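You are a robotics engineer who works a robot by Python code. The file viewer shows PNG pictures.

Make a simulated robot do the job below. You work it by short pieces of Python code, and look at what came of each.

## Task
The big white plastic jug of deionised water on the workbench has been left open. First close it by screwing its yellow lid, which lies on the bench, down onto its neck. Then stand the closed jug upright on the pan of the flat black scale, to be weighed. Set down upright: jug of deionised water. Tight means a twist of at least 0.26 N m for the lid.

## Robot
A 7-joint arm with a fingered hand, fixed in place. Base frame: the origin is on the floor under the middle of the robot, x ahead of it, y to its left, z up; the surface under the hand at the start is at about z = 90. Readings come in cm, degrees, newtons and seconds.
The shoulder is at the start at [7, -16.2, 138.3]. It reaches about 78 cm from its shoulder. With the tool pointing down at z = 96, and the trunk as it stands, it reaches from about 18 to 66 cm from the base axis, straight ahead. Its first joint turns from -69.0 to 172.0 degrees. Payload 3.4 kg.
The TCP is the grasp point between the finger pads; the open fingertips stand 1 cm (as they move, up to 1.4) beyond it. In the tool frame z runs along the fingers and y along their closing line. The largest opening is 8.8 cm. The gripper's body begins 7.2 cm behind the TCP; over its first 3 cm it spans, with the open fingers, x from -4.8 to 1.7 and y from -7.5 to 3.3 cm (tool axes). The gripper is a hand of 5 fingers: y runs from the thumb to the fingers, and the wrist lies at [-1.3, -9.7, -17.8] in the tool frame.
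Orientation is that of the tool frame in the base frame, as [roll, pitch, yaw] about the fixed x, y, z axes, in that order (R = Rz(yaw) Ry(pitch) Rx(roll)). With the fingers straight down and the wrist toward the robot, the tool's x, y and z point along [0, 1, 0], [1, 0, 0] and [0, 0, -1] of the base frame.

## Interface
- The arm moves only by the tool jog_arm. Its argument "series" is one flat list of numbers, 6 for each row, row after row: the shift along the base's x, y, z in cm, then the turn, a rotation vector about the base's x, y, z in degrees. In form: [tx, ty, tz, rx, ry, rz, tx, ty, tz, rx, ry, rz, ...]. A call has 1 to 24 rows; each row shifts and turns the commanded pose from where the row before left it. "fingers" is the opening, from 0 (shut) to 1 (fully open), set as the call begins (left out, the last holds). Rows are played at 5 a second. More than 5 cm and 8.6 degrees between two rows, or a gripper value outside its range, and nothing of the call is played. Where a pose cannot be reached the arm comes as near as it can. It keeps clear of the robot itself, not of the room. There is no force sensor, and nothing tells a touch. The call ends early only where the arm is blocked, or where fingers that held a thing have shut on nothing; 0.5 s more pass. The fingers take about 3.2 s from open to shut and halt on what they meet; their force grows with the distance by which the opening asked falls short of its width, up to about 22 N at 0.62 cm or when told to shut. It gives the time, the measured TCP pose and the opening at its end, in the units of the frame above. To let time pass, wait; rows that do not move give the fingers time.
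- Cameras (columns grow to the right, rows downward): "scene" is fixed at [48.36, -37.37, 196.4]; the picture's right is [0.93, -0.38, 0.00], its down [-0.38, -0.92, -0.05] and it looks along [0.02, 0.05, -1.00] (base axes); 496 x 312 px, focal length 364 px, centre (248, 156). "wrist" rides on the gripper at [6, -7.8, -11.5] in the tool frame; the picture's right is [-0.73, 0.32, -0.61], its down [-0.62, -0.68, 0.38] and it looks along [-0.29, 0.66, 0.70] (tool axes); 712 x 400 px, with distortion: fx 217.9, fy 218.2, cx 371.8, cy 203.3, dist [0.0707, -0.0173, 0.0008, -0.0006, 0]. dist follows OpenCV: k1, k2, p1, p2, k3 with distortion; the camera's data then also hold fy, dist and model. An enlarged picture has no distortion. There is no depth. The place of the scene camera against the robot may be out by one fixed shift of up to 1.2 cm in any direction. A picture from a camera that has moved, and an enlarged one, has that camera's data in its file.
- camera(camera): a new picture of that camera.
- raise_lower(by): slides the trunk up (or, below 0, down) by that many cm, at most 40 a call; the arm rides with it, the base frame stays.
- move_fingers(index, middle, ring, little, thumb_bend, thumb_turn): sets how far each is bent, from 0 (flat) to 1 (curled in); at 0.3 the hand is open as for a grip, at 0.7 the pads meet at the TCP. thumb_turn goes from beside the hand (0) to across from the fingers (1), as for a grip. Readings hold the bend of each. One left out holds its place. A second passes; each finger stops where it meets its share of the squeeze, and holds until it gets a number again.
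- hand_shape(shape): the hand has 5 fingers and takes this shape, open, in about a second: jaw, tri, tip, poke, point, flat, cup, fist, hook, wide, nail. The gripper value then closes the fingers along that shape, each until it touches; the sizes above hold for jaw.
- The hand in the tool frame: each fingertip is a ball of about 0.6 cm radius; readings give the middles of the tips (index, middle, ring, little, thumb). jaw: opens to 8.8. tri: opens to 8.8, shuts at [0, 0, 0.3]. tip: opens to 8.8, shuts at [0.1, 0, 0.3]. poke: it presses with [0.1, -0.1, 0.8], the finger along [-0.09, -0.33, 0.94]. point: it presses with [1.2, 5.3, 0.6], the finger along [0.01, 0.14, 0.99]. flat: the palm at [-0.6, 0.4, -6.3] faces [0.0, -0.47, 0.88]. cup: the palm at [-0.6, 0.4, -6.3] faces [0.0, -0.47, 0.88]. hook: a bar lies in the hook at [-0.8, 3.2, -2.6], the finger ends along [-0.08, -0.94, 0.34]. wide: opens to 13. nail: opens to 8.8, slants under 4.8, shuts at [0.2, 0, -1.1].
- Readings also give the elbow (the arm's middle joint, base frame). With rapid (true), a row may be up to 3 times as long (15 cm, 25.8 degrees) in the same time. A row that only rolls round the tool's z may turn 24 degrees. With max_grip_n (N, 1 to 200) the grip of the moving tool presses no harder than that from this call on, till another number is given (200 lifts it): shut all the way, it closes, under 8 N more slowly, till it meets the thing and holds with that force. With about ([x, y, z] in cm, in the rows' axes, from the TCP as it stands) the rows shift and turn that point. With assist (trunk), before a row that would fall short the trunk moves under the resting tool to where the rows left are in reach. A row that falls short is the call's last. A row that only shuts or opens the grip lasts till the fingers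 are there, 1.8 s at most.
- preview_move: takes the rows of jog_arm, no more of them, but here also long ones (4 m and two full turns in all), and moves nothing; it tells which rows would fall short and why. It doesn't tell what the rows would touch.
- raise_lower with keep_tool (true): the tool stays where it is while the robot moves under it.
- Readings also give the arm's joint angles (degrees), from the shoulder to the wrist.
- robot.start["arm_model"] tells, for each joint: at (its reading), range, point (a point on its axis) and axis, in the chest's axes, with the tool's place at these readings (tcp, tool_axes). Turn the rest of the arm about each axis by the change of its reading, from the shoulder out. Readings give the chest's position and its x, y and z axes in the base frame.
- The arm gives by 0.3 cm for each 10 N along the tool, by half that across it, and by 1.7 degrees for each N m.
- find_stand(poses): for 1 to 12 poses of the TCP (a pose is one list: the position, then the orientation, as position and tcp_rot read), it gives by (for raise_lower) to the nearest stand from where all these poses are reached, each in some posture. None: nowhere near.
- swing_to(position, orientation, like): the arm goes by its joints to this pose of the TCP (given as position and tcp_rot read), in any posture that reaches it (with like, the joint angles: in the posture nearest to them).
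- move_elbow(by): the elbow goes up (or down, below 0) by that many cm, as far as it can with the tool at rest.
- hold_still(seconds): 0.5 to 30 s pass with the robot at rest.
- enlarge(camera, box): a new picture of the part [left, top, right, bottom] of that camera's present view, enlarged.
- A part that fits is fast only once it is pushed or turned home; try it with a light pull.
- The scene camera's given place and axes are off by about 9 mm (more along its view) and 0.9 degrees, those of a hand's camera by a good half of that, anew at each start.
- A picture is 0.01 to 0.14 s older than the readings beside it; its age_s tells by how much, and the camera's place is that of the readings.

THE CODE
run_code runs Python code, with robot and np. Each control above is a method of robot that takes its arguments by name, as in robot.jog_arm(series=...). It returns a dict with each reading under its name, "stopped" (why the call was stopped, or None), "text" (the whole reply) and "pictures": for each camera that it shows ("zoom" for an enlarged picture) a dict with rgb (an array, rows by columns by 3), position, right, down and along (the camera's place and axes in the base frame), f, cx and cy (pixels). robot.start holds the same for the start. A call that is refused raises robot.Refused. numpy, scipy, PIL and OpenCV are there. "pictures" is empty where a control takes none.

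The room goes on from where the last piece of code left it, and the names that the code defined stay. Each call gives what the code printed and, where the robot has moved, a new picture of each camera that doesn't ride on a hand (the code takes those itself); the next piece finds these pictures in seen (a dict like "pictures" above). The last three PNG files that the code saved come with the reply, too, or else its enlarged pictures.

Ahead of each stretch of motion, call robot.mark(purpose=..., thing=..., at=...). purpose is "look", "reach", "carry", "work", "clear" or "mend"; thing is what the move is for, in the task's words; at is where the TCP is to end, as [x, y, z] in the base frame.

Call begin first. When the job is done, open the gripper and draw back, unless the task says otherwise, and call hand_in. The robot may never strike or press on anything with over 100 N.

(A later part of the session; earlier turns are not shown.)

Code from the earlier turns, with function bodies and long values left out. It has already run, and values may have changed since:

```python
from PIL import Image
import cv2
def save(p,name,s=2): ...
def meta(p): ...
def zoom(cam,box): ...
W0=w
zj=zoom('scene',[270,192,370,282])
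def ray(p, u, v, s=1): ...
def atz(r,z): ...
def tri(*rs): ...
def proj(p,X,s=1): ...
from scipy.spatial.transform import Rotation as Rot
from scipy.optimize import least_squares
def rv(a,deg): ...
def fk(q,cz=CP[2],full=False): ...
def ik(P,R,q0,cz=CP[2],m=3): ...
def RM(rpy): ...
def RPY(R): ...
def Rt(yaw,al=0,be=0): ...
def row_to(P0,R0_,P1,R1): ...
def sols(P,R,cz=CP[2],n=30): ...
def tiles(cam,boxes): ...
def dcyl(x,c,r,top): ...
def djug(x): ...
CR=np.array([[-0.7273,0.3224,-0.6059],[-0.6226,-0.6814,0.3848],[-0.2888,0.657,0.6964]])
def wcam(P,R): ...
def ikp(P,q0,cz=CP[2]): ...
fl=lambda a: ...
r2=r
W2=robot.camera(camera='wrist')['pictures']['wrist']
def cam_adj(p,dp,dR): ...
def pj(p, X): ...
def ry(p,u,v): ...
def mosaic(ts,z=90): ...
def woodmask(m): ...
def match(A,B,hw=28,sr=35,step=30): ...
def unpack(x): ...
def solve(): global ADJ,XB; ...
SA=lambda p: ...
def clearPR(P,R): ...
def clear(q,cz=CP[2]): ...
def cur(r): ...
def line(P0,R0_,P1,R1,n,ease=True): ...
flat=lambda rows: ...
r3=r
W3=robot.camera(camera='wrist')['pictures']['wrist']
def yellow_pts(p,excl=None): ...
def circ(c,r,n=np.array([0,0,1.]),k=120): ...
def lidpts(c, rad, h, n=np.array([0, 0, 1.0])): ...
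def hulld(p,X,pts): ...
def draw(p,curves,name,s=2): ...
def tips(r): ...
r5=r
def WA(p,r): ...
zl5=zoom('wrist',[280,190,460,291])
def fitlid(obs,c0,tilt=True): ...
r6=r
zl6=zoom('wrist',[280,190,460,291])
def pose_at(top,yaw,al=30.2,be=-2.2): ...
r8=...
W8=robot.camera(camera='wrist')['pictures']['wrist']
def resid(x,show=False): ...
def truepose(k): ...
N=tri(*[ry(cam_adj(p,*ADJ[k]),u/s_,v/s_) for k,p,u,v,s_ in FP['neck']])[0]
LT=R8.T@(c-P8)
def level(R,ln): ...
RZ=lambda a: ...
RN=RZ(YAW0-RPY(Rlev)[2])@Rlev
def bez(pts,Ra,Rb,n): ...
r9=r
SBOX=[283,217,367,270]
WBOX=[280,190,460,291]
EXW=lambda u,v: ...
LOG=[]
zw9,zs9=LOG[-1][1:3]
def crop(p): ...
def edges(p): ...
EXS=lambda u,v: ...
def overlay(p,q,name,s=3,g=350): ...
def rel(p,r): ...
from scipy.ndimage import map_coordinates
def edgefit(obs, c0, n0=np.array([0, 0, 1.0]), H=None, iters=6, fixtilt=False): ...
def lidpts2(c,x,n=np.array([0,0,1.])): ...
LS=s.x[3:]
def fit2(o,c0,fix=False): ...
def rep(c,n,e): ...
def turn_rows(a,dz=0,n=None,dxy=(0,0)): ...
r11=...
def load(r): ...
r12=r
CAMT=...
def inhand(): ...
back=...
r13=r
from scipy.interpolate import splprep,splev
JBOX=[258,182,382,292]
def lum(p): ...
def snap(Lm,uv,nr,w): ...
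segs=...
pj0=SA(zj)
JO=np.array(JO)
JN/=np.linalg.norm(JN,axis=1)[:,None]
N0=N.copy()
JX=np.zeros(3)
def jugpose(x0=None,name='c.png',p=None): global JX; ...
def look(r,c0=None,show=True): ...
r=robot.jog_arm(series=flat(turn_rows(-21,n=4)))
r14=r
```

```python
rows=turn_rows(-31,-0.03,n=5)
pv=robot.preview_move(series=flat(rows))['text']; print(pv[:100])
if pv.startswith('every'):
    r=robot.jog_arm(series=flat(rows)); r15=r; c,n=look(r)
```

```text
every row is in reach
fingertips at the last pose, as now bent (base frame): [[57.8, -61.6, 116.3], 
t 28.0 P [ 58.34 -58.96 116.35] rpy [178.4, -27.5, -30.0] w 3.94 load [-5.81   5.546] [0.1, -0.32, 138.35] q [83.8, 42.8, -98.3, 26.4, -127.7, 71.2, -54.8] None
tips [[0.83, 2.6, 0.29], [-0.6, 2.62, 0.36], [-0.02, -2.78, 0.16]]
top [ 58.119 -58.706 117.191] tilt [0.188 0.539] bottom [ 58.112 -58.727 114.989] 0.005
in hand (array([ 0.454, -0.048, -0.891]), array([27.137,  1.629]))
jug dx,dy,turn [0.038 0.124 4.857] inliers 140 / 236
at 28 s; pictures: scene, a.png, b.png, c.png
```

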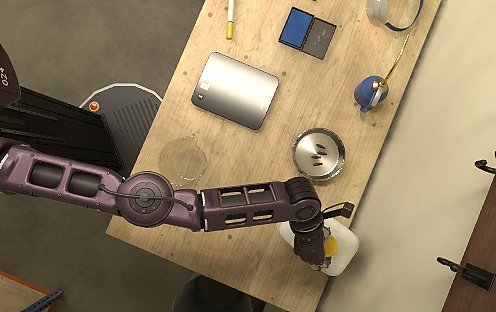

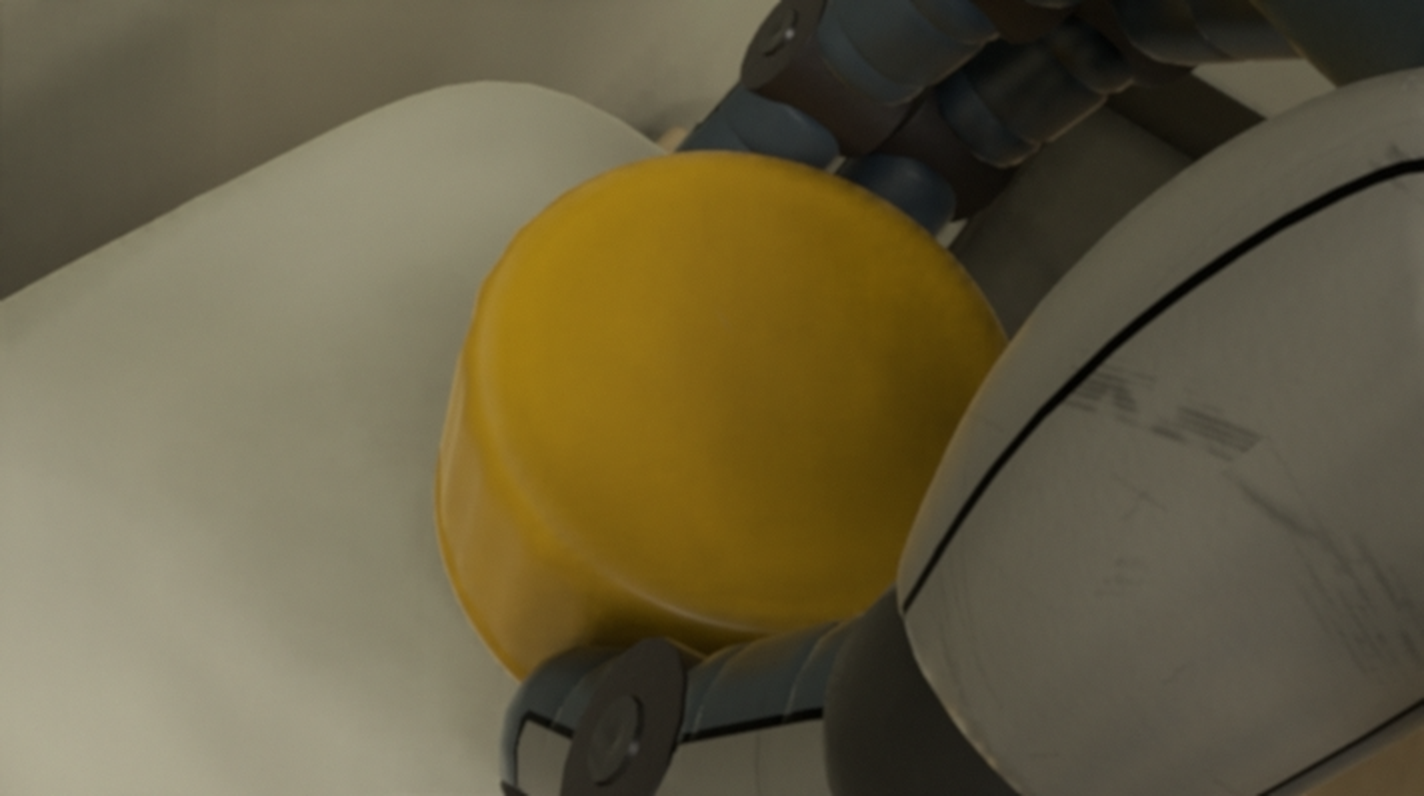

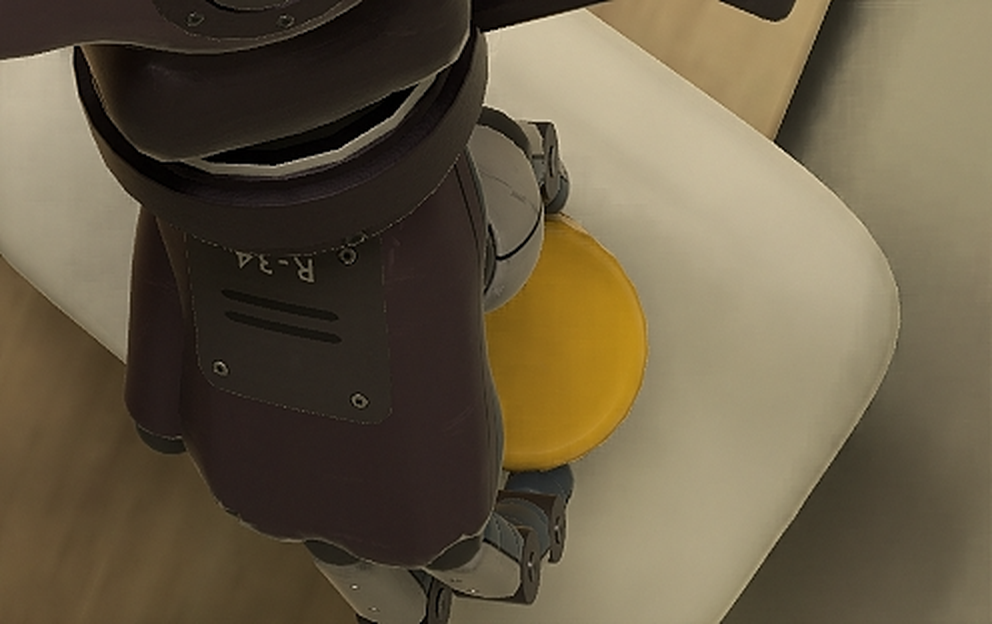

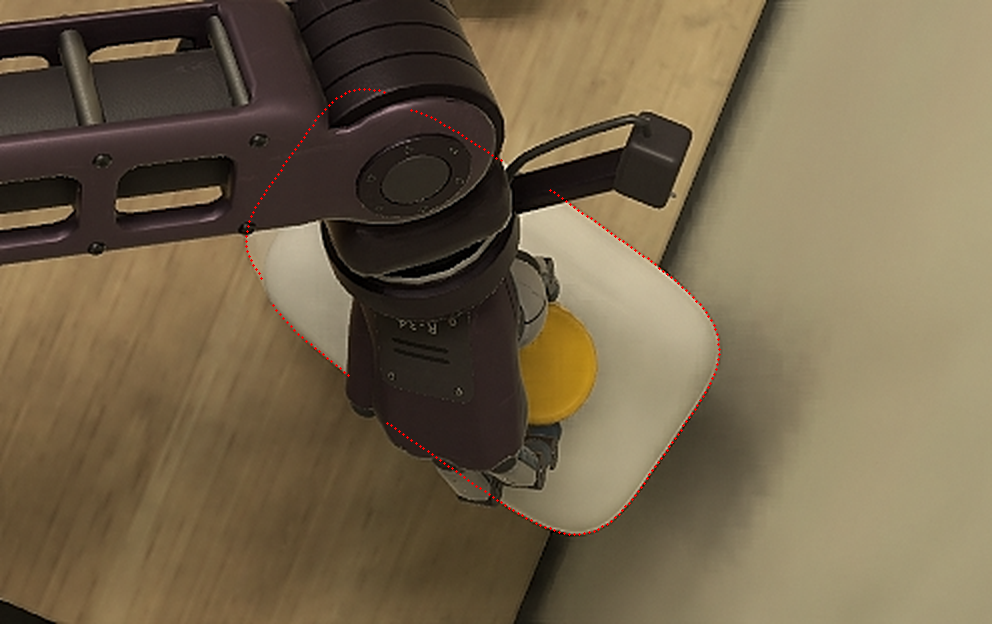

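```python
FT=np.array([0.03,-0.08,0.3])   # middle of the three tips, tool frame
CMD=[np.array([58.30,-58.94,117.63-0.3-1.05-0.03]),RZ(-69)@RN]
print(CMD[0],RPY(CMD[1]),'tips mid',CMD[0]+CMD[1]@FT,'axis',N0+[JX[0],JX[1],0])
print('measured tips mid',[ (cur(x)[0]+cur(x)[1]@FT) for x in (r13,r14,r15)])
def arc(F0,y0,a0,b0,F1,y1,a1,b1,n=None,start=None):
    n=n or int(np.ceil(np.hypot(y1-y0,a1-a0)/7.8))+1
    w=np.ones(n); w[0]=w[-1]=0.6; t=np.r_[0,np.cumsum(w)/w.sum()]
    ps=[]
    for u in t:
        R=Rt(y0+(y1-y0)*u,a0+(a1-a0)*u,b0+(b1-b0)*u); ps.append((F0+(F1-F0)*u-R@FT,R))
    if start is not None: ps[0]=tuple(start)
    return [fl(row_to(*ps[i],*ps[i+1])) for i in range(n)],list(ps[-1])
def yab(R):
    e=RPY(R); return e[2],-e[1],(e[0]%360)-180
F0=CMD[0]+CMD[1]@FT; y0,a0,b0=yab(CMD[1]); print(y0,a0,b0)
F1=np.array([58.35,-58.85,F0[2]])
for a1,b1,y1 in [(36,-3,40),(36,-3,43),(36,-3,46),(40,-3,43),(40,-3,46)]:
    rows,end=arc(F0,y0,a0,b0,F1,y1,a1,b1,n=5,start=CMD)
    rows+=[[0,0,0,0,0,-(y1+28)/3]]*3+[[0,0,0,0,0,-2]]*10
    print(a1,b1,y1,robot.preview_move(series=flat(rows))['text'][:130])
```

```text
[ 58.3  -58.94 116.25] [178.106 -27.772 -30.   ] tips mid [ 58.48  -58.963 115.996] axis [ 58.347 -58.826 115.418]
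measured tips mid [array([ 58.42 , -58.844, 116.096]), array([ 58.457, -58.785, 116.237]), array([ 58.52 , -58.981, 116.096])]
-30.000000000000018 27.77247719435296 -1.8940815055921405
36 -3 40 would fall short: row 17, 18 (row 17: the arm is stretched; short by 0.3 cm and 4.0 degrees; no clear posture reaches the last pos
36 -3 43 would fall short: row 17, 18 (row 17: the arm is stretched; short by 0.3 cm and 4.0 degrees; no clear posture reaches the last pos
36 -3 46 would fall short: row 17, 18 (row 17: the arm is stretched; short by 0.3 cm and 4.0 degrees; no clear posture reaches the last pos
40 -3 43 would fall short: row 18 (row 18: the arm is stretched; short by 0.2 cm and 3.0 degrees; no clear posture reaches the last pose fr
40 -3 46 would fall short: row 18 (row 18: the arm is stretched; short by 0.2 cm and 3.0 degrees; no clear posture reaches the last pose fr
at 28 s; pictures: scene
```

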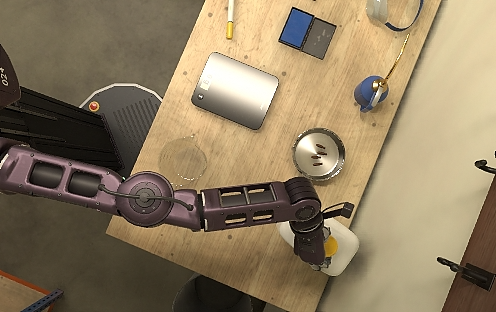

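```python
AL,BE,YA,YB=36,-3,44,-40
FC=np.array([58.32,-58.85,116.05])
robot.mark(purpose='work',thing='yellow lid',at=[58.2,-58.9,116.2])
rows,end=arc(F0,y0,a0,b0,FC,YA,AL,BE,start=CMD)
r=robot.jog_arm(series=flat([[0]*6]+rows),fingers=0.72); CMD=end; r16=r
c,n=look(r,c0=np.array([58.3,-58.85,117.2])); T=tips(r); print(T[[0,1,4]],((T[0]+T[1])/2+T[4])/2)
o=edgefit([(WA(LOG[-1][1],r),EXW),(SA(LOG[-1][2]),None)],c); rep(*fit2(o,c)); rep(*fit2(o,c,True))
```

```text
t 31.7 P [ 58.16 -59.28 116.2 ] rpy [176.9, -36.3, 43.8] w 6.42 load [-3.746  0.327] [0.02, -0.43, 138.29] q [71.3, 63.7, -77.5, 32.2, -60.5, 34.6, -170.5] None
tips [[0.68, 3.79, 0.28], [-0.75, 3.87, 0.28], [0.0, -3.88, 0.31]]
top [ 58.327 -59.067 117.104] tilt [1.202 0.155] bottom [ 58.281 -59.073 114.901] 0.003
in hand (array([ 0.852,  0.002, -0.716]), array([34.761,  3.047]))
jug dx,dy,turn [0.035 0.134 4.89 ] inliers 174 / 236
[[ 61.217 -61.613 116.542]
 [ 60.439 -62.47  115.699]
 [ 55.712 -56.283 115.781]] [ 58.27  -59.162 115.951]
top [ 58.333 -59.064 117.08 ] tilt [0.744 0.365] bottom [ 58.305 -59.078 114.877] 0.013
top [ 58.315 -59.071 117.077] tilt [0. 0.] bottom [ 58.315 -59.071 114.874] 0.013
at 32 s; pictures: scene, a.png, b.png, c.png
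```

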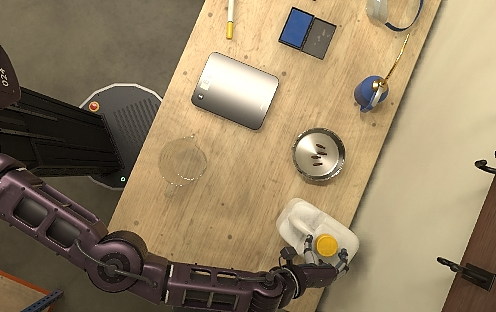

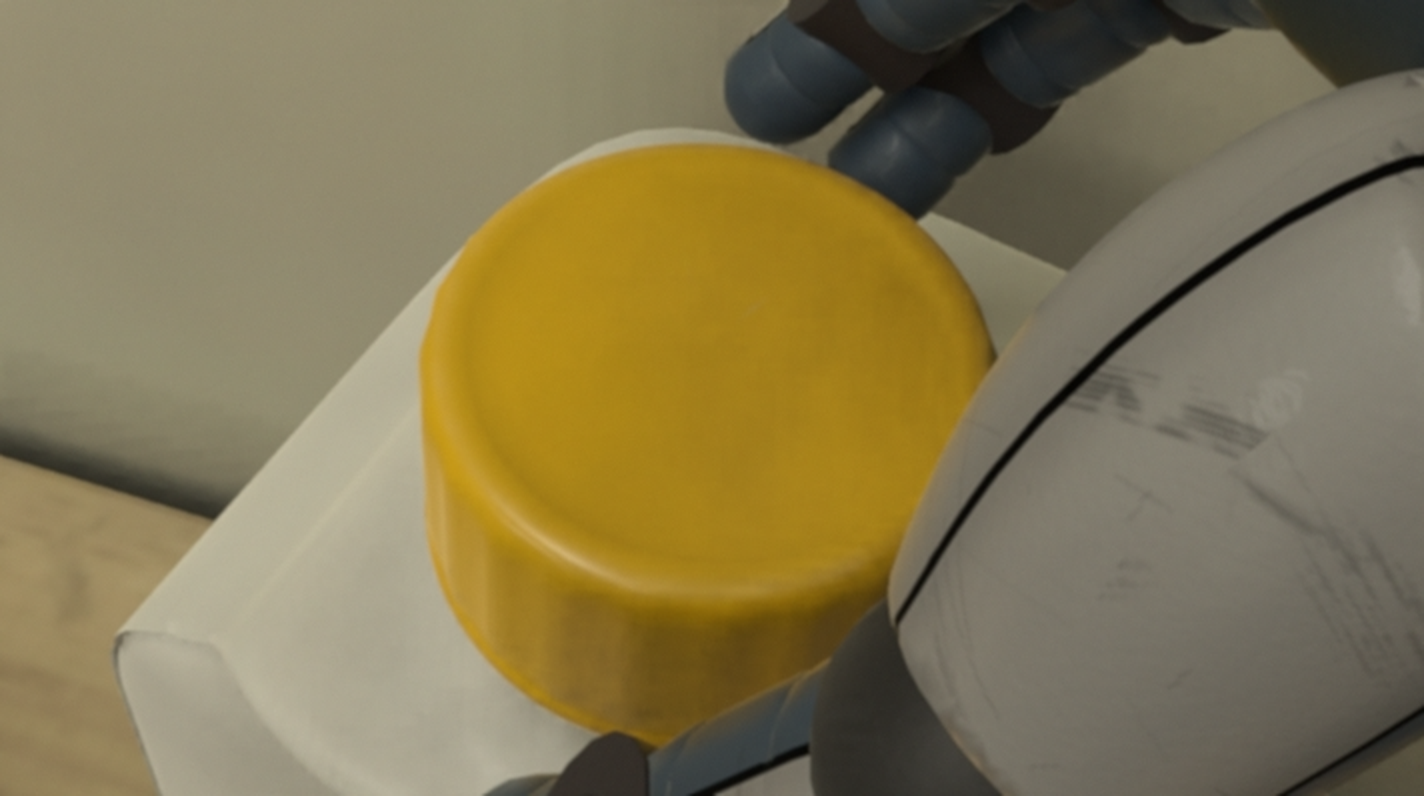

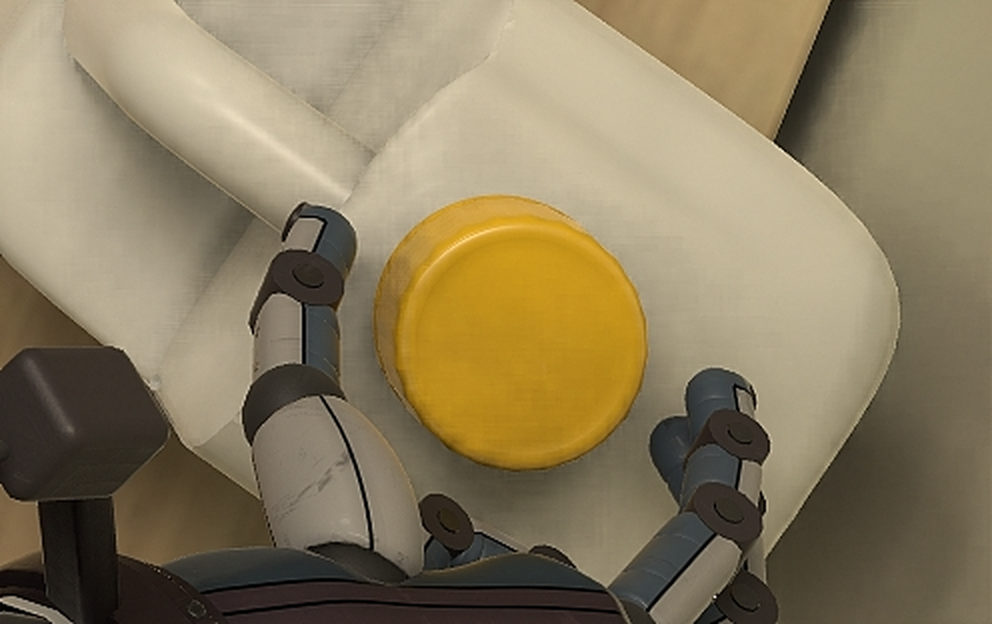

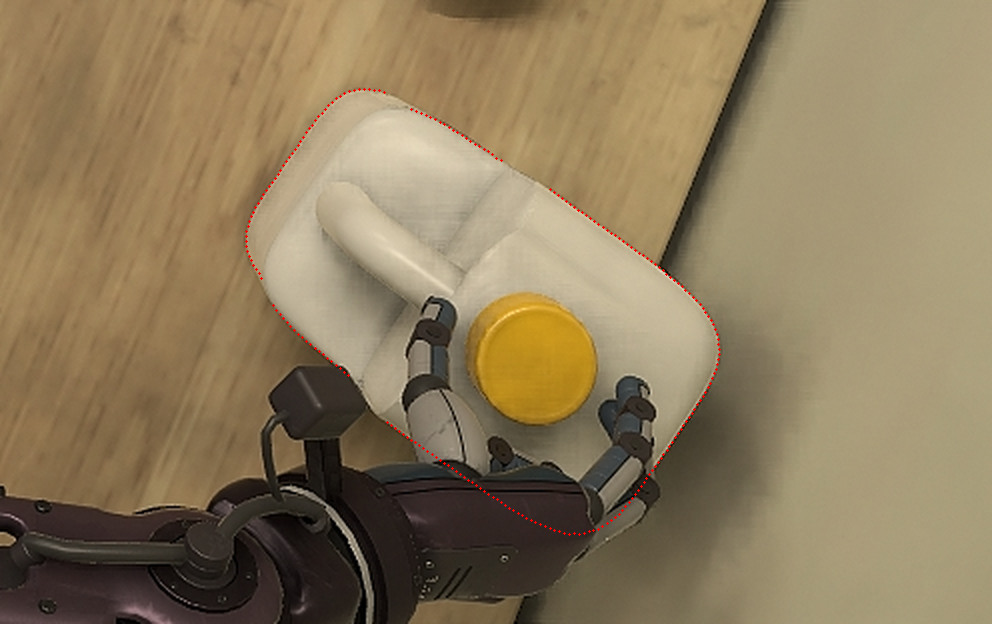

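```python
F_end=FC+[0,0,-0.12]
rows,end=arc(FC,YA,AL,BE,F_end,YB,AL,BE,start=CMD)
pv=robot.preview_move(series=flat(rows))['text']; print(pv[:100])
if pv.startswith('every'):
    robot.mark(purpose='work',thing='yellow lid',at=fl(end[0].round(1)))
    r=robot.jog_arm(series=flat([[0]*6]+rows),fingers=0,max_grip_n=200); CMD=end; r17=r
    LT=np.array([0.85,0,-0.72])
    c,n=look(r)
```

```text
every row is in reach
fingertips at the last pose, as now bent (base frame): [[56.1, -62.1, 116.4], 
t 35.7 P [ 58.08 -58.84 116.06] rpy [177.3, -35.9, -40.4] w 3.51 load [0.775 1.953] [0.3, -0.34, 138.4] q [83.2, 39.8, -104.1, 25.4, -128.5, 74.2, -37.7] None
tips [[0.64, 2.55, 0.21], [-0.79, 2.5, 0.27], [-0.04, -2.75, 0.3]]
top [ 58.203 -58.651 117.156] tilt [ 0.653 -0.807] bottom [ 58.178 -58.62  114.953] 0.004
in hand (array([ 0.85 , -0.045, -0.754]), array([34.651,  1.521]))
jug dx,dy,turn [0.048 0.147 4.815] inliers 167 / 236
at 36 s; pictures: scene, a.png, b.png, c.png
```

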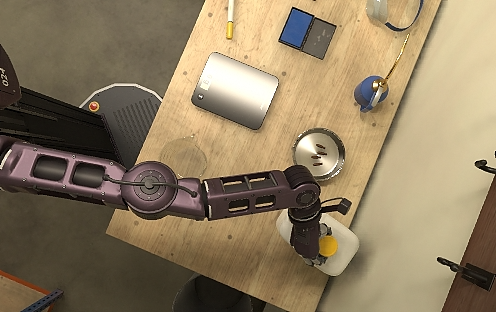

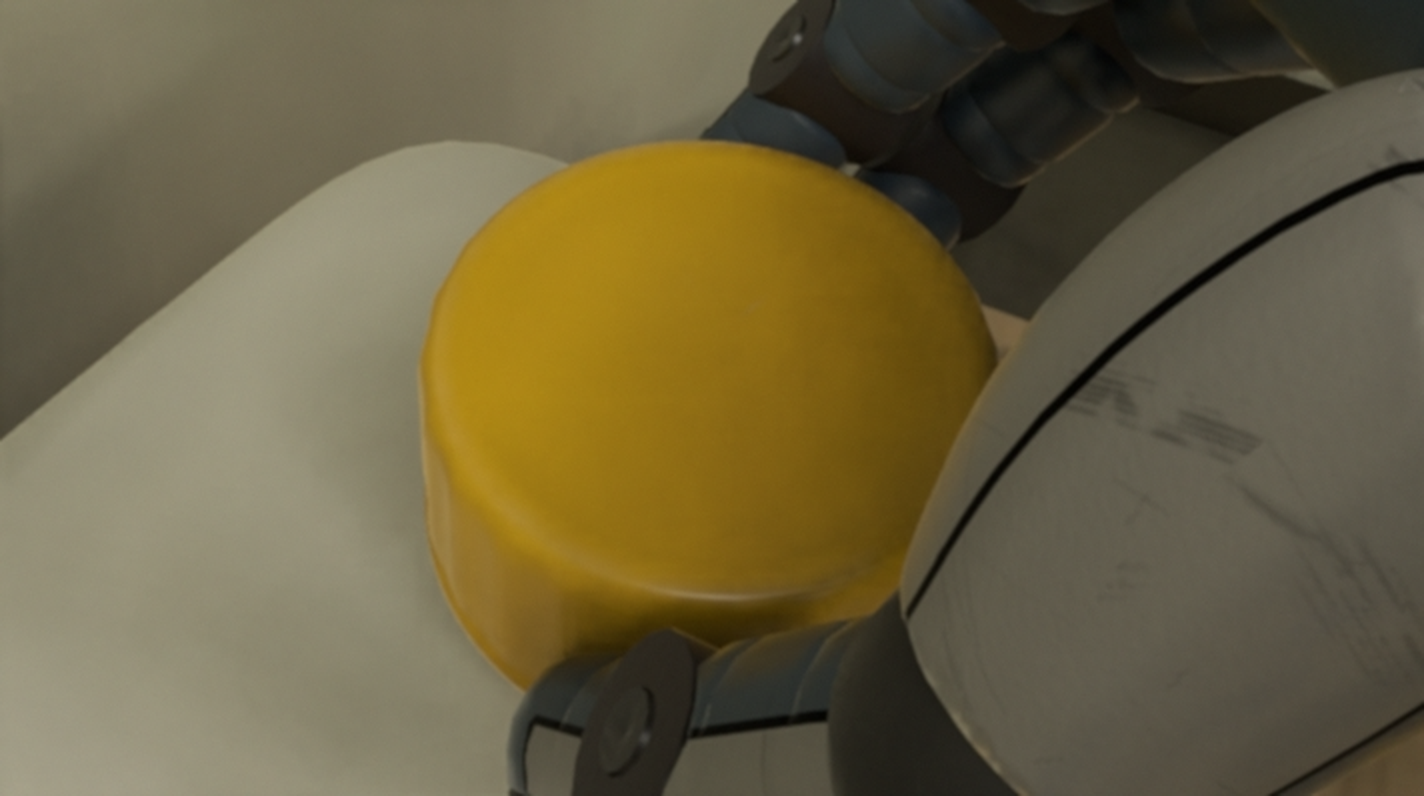

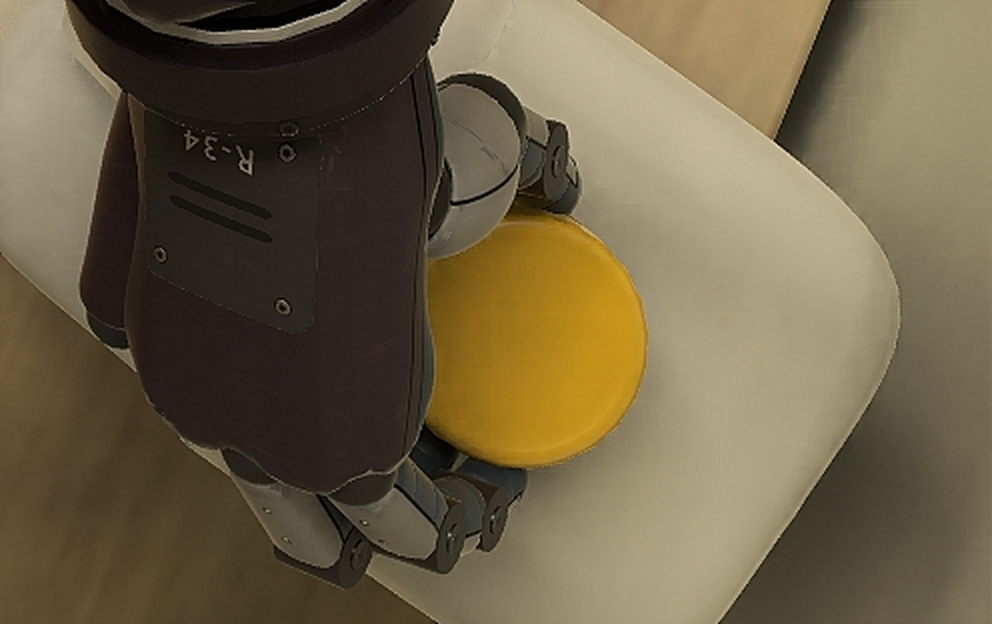

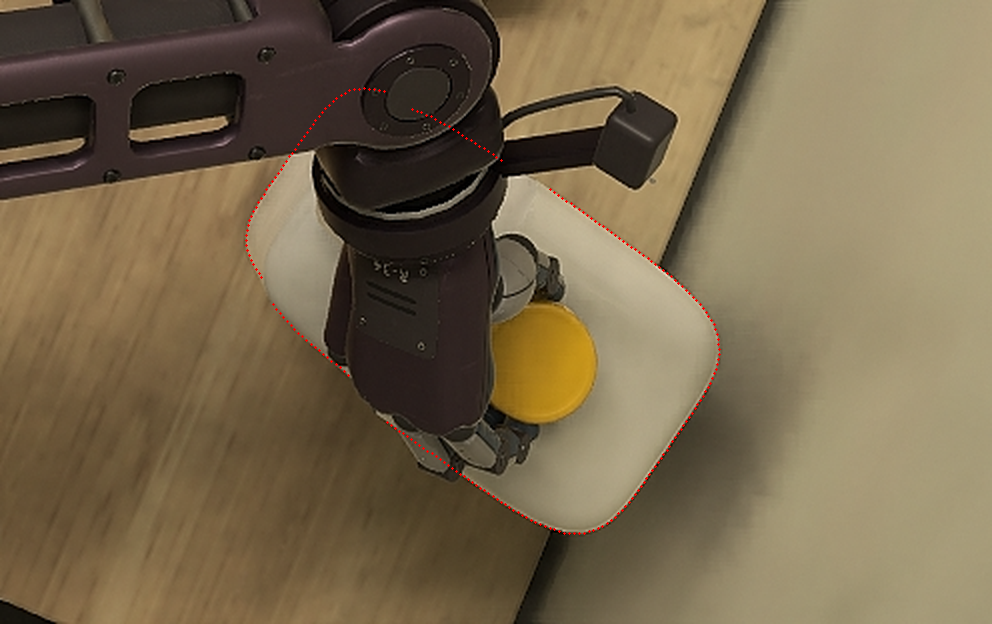

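```python
def scene_lid(p,jx,ex=None):
    ax=N0[:2]+jx[:2]; o=edgefit([(SA(p),ex)],np.r_[ax,117.])
    s=least_squares(lambda x:hulld(o[0][0],lidpts2(np.r_[ax+x[:2],117.],LS),o[0][1]),[0,0],loss='cauchy',f_scale=0.02)
    d=np.r_[ax,117.]-o[0][0]['position']; g=d[:2]/d[2]
    return 'lid top z by parallax %.3f'%(117-(s.x@g)/(g@g)),'side %.3f'%(np.cross(np.r_[g,0],np.r_[s.x,0])[2]/np.linalg.norm(g))
print(scene_lid(LOG[-2][2],LOG[-2][5]))
YA=42
FC=F_end+[0,0,0.03]
rows,end=arc(F_end,YB,AL,BE,FC,YA,AL,BE,start=CMD)
robot.mark(purpose='work',thing='yellow lid',at=fl(end[0].round(1)))
r=robot.jog_arm(series=flat([[0]*6]+rows),fingers=0.68); CMD=end; r18=r
c,n=look(r); print(scene_lid(LOG[-1][2],LOG[-1][5]))
```

```text
('lid top z by parallax 117.299', 'side 0.010')
t 39.5 P [ 58.22 -59.13 116.19] rpy [177.0, -35.9, 42.0] w 5.85 load [-0.591  0.322] [0.15, -0.46, 138.22] q [74.9, 65.5, -86.9, 36.4, -59.3, 30.8, -164.8] None
tips [[0.7, 3.57, 0.38], [-0.65, 3.66, 0.29], [0.03, -3.68, 0.22]]
top [ 58.21  -58.839 117.035] tilt [0.707 0.917] bottom [ 58.183 -58.874 114.832] 0.004
in hand (array([ 0.845, -0.103, -0.784]), array([34.654,  1.998]))
jug dx,dy,turn [0.029 0.141 4.792] inliers 170 / 236
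('lid top z by parallax 117.209', 'side 0.006')
at 39 s; pictures: scene, a.png, b.png, c.png
```

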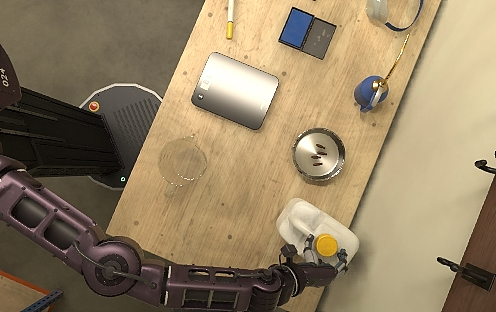

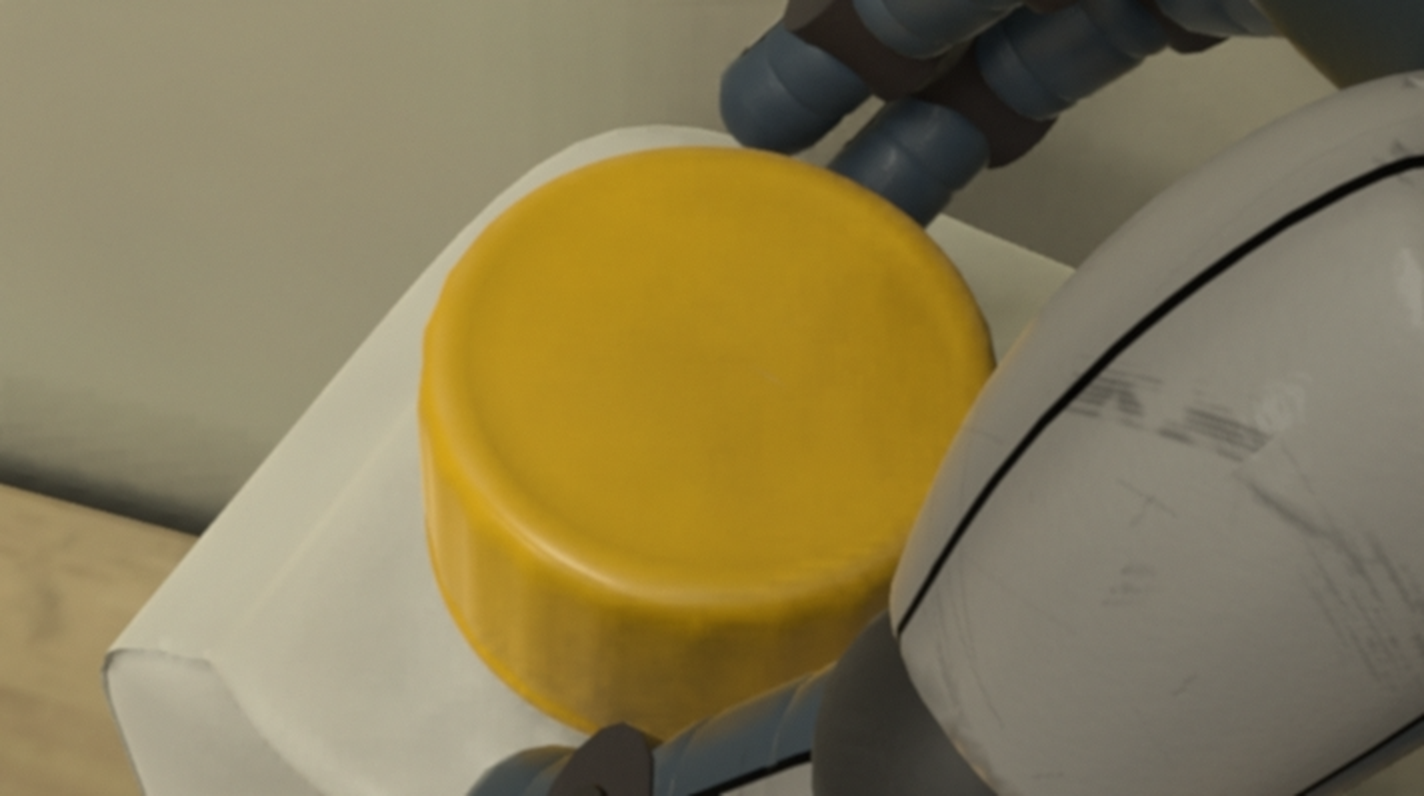

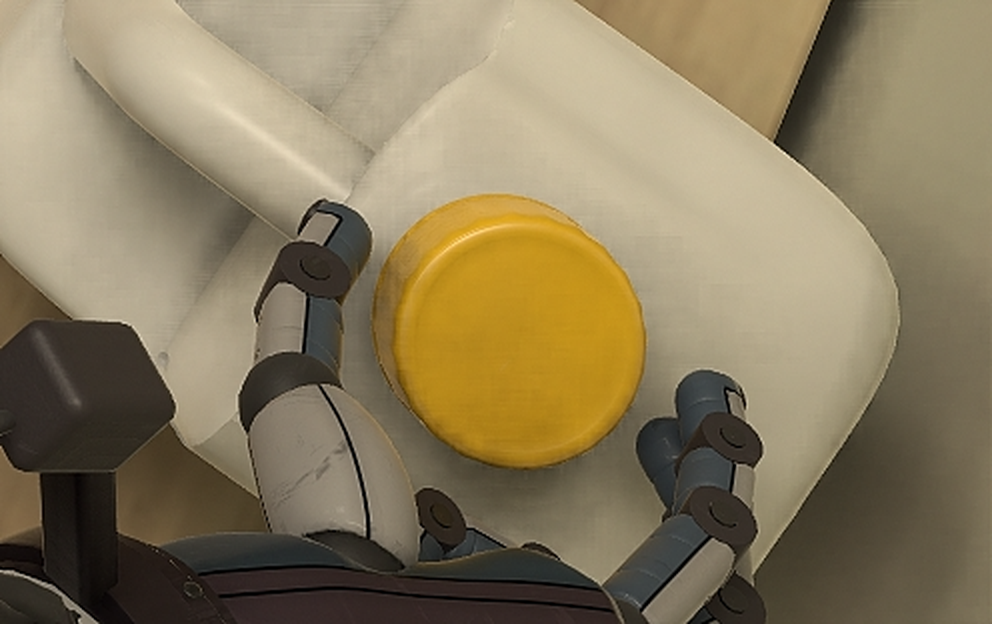

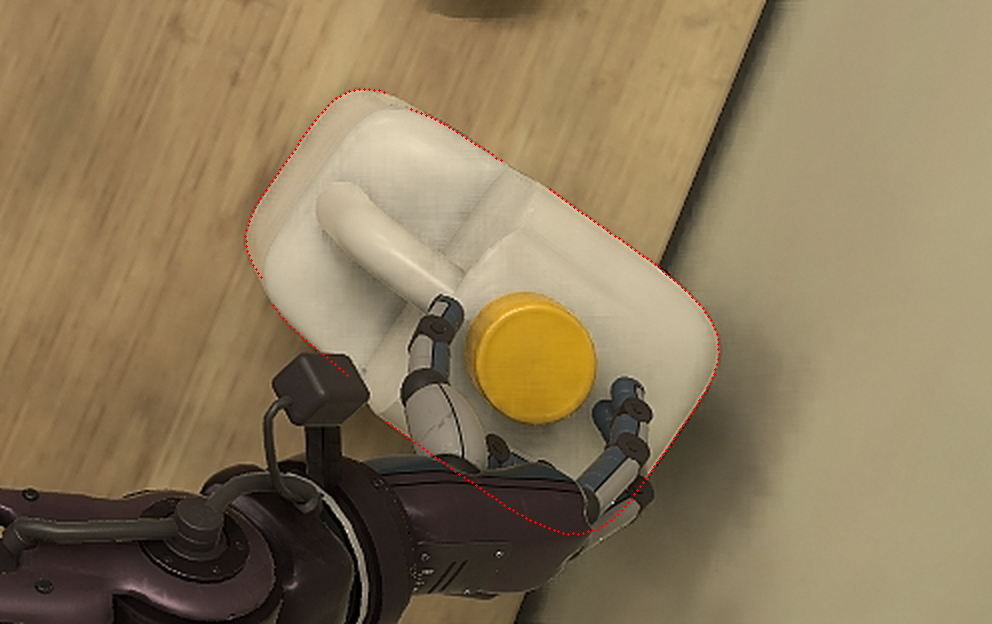

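```python
def lidtop_tex(entry,name=None):
    r,zw_,zs_,c,n=entry[:5]; p=WA(zw_,r); g=np.arange(-2.4,2.4,0.015); XX,YY=np.meshgrid(g,-g)
    uv=pj(p,np.stack([XX.ravel()+c[0],YY.ravel()+c[1],np.full(XX.size,c[2]-0.1)],1))[0]
    a=np.log(p['rgb'][...,2].astype(np.float32)+8); a=cv2.GaussianBlur(a,(0,0),1.0)-cv2.GaussianBlur(a,(0,0),5)
    return np.clip(128+900*map_coordinates(a,[uv[:,1]-.5,uv[:,0]-.5],order=1).reshape(XX.shape),0,255).astype(np.uint8)
def stroke(dz=-0.12,yb=None):
    global CMD,F_end,r
    F_end=FC+[0,0,dz]
    rows,end=arc(FC,YA,AL,BE,F_end,YB if yb is None else yb,AL,BE,start=CMD)
    pv=robot.preview_move(series=flat(rows))['text']; assert pv.startswith('every'),pv
    robot.mark(purpose='work',thing='yellow lid',at=fl(end[0].round(1)))
    r=robot.jog_arm(series=flat([[0]*6]+rows),fingers=0); CMD=end
    return r
r19=stroke(); c,n=look(r19)
Image.fromarray(np.hstack([lidtop_tex(e) for e in LOG[-4:]])).save('b.png')
```

```text
t 43.5 P [ 58.17 -58.75 116.01] rpy [177.2, -35.8, -40.2] w 3.51 load [-5.374  0.82 ] [0.1, -0.28, 138.26] q [84.4, 38.2, -112.5, 23.2, -121.3, 72.2, -37.5] None
tips [[0.87, 2.54, 0.28], [-0.79, 2.45, 0.27], [-0.01, -2.67, 0.24]]
top [ 58.174 -58.631 116.99 ] tilt [ 0.615 -0.256] bottom [ 58.15  -58.621 114.787] 0.004
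in hand (array([ 0.805,  0.013, -0.834]), array([34.253,  2.115]))
jug dx,dy,turn [0.01  0.127 4.722] inliers 170 / 236
at 44 s; pictures: scene, a.png, c.png, b.png
```

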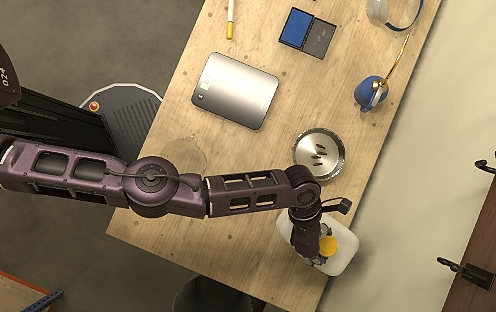

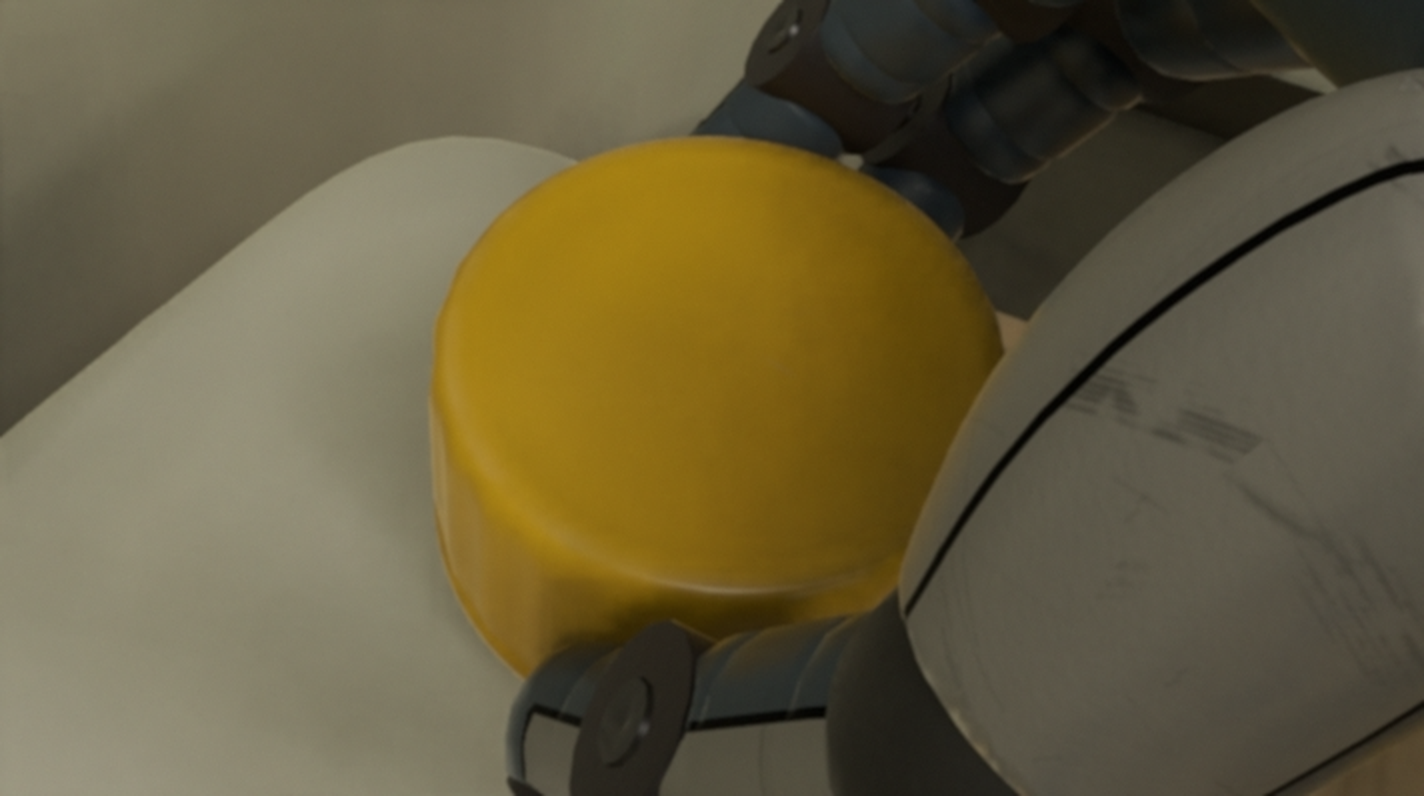

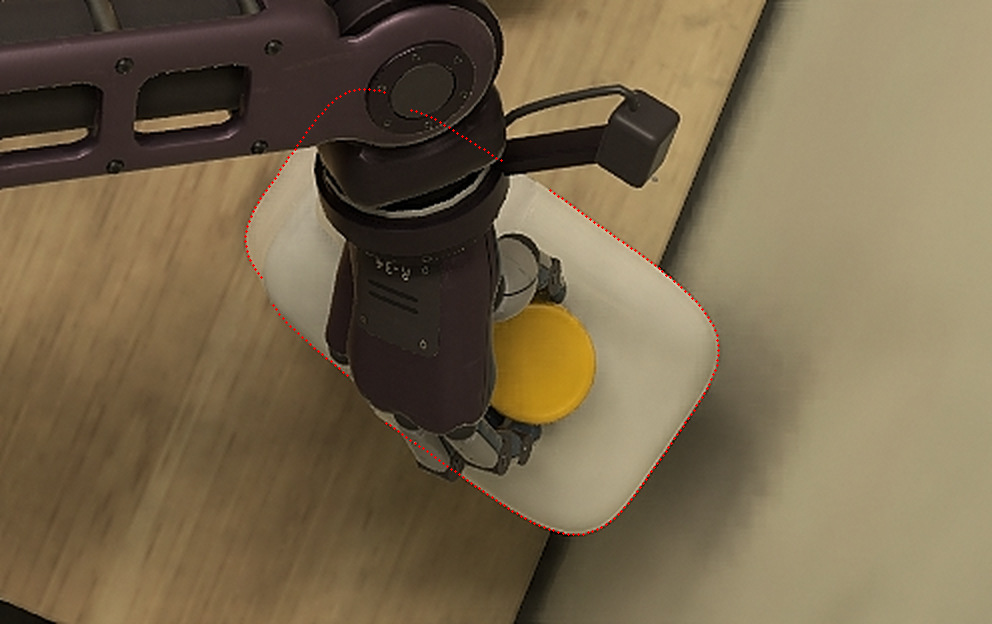

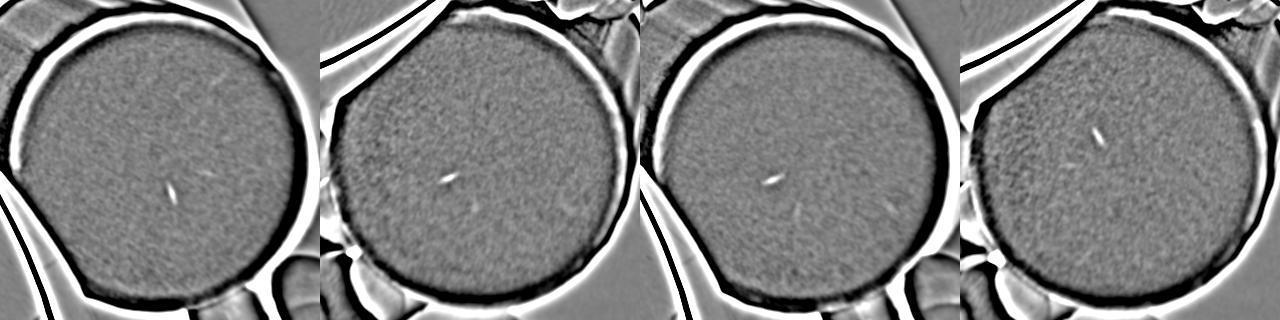

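```python
def lidang(entry):
    a=lidtop_tex(entry).astype(np.float32); yy,xx=np.mgrid[:320,:320]; rr=np.hypot(xx-160,yy-160)
    b=cv2.GaussianBlur(a,(0,0),2)*((rr>20)&(rr<52)); y,x=np.unravel_index(b.argmax(),b.shape)
    w=np.maximum(a-165,0)*(np.hypot(xx-x,yy-y)<16); mx,my=(w*xx).sum()/w.sum(),(w*yy).sum()/w.sum()
    pos=np.degrees(np.arctan2(160-my,mx-160)); o=0.5*np.degrees(np.arctan2(-2*(w*(xx-mx)*(yy-my)).sum(),(w*((xx-mx)**2-(yy-my)**2)).sum()))
    o=pos+((o-pos+90)%180-90); return round(float(pos),1),round(float(o),1)
print([lidang(e) for e in LOG[-7:]])
def regrip(dz=0.03):
    global CMD,FC,r
    y0=yab(CMD[1])[0]; F0=CMD[0]+CMD[1]@FT
    FC=np.array([N0[0]+JX[0],N0[1]+JX[1]-0.03,F0[2]+dz])
    rows,end=arc(F0,y0,AL,BE,FC,YA,AL,BE,start=CMD)
    pv=robot.preview_move(series=flat(rows))['text']; assert pv.startswith('every'),pv
    robot.mark(purpose='work',thing='yellow lid',at=fl(end[0].round(1)))
    r=robot.jog_arm(series=flat([[0]*6]+rows),fingers=0.68); CMD=end
    return r
r20=regrip(0.1); c,n=look(r20,show=False); print(scene_lid(LOG[-1][2],LOG[-1][5]),lidang(LOG[-1]))
h=inhand()[0]
if np.linalg.norm(h-LT)<0.35:
    r21=stroke(-0.3); c,n=look(r21); print(lidang(LOG[-1]))
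    Image.fromarray(np.hstack([lidtop_tex(e) for e in LOG[-4:]])).save('b.png')
```

```text
[(-32.6, -31.2), (-42.5, -41.7), (-73.6, -74.0), (-70.6, -71.8), (-151.0, -155.8), (-145.0, -157.5), (132.8, 120.5)]
t 47.3 P [ 58.35 -58.98 116.21] rpy [177.3, -36.0, 41.9] w 6.14 load [1.313 2.306] [0.11, -0.32, 138.29] q [77.7, 65.1, -93.3, 35.6, -53.0, 30.0, -167.3] None
tips [[0.64, 3.6, 0.36], [-0.87, 3.58, 0.44], [0.05, -3.75, 0.27]]
top [ 58.284 -58.83  117.024] tilt [0.219 0.67 ] bottom [ 58.276 -58.856 114.822] 0.004
in hand (array([ 0.753, -0.217, -0.657]), array([34.418,  1.439]))
jug dx,dy,turn [0.016 0.139 4.652] inliers 172 / 236
('lid top z by parallax 117.123', 'side 0.007') (128.3, 122.6)
t 51.7 P [ 58.15 -58.68 116.08] rpy [176.9, -36.1, -39.5] w 3.39 load [-7.302  9.894] [0.04, -0.14, 138.13] q [85.8, 38.9, -116.5, 25.3, -118.7, 71.7, -36.4] None
tips [[0.78, 2.42, 0.22], [-0.72, 2.46, 0.37], [-0.1, -2.83, 0.18]]
top [ 58.3   -58.406 116.973] tilt [0.303 0.302] bottom [ 58.288 -58.418 114.77 ] 0.005
in hand (array([ 0.698, -0.119, -0.844]), array([34.106,  2.051]))
jug dx,dy,turn [  0.008   0.351 -21.035] inliers 140 / 236
(48.6, 44.6)
at 52 s; pictures: scene, a.png, c.png, b.png
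```

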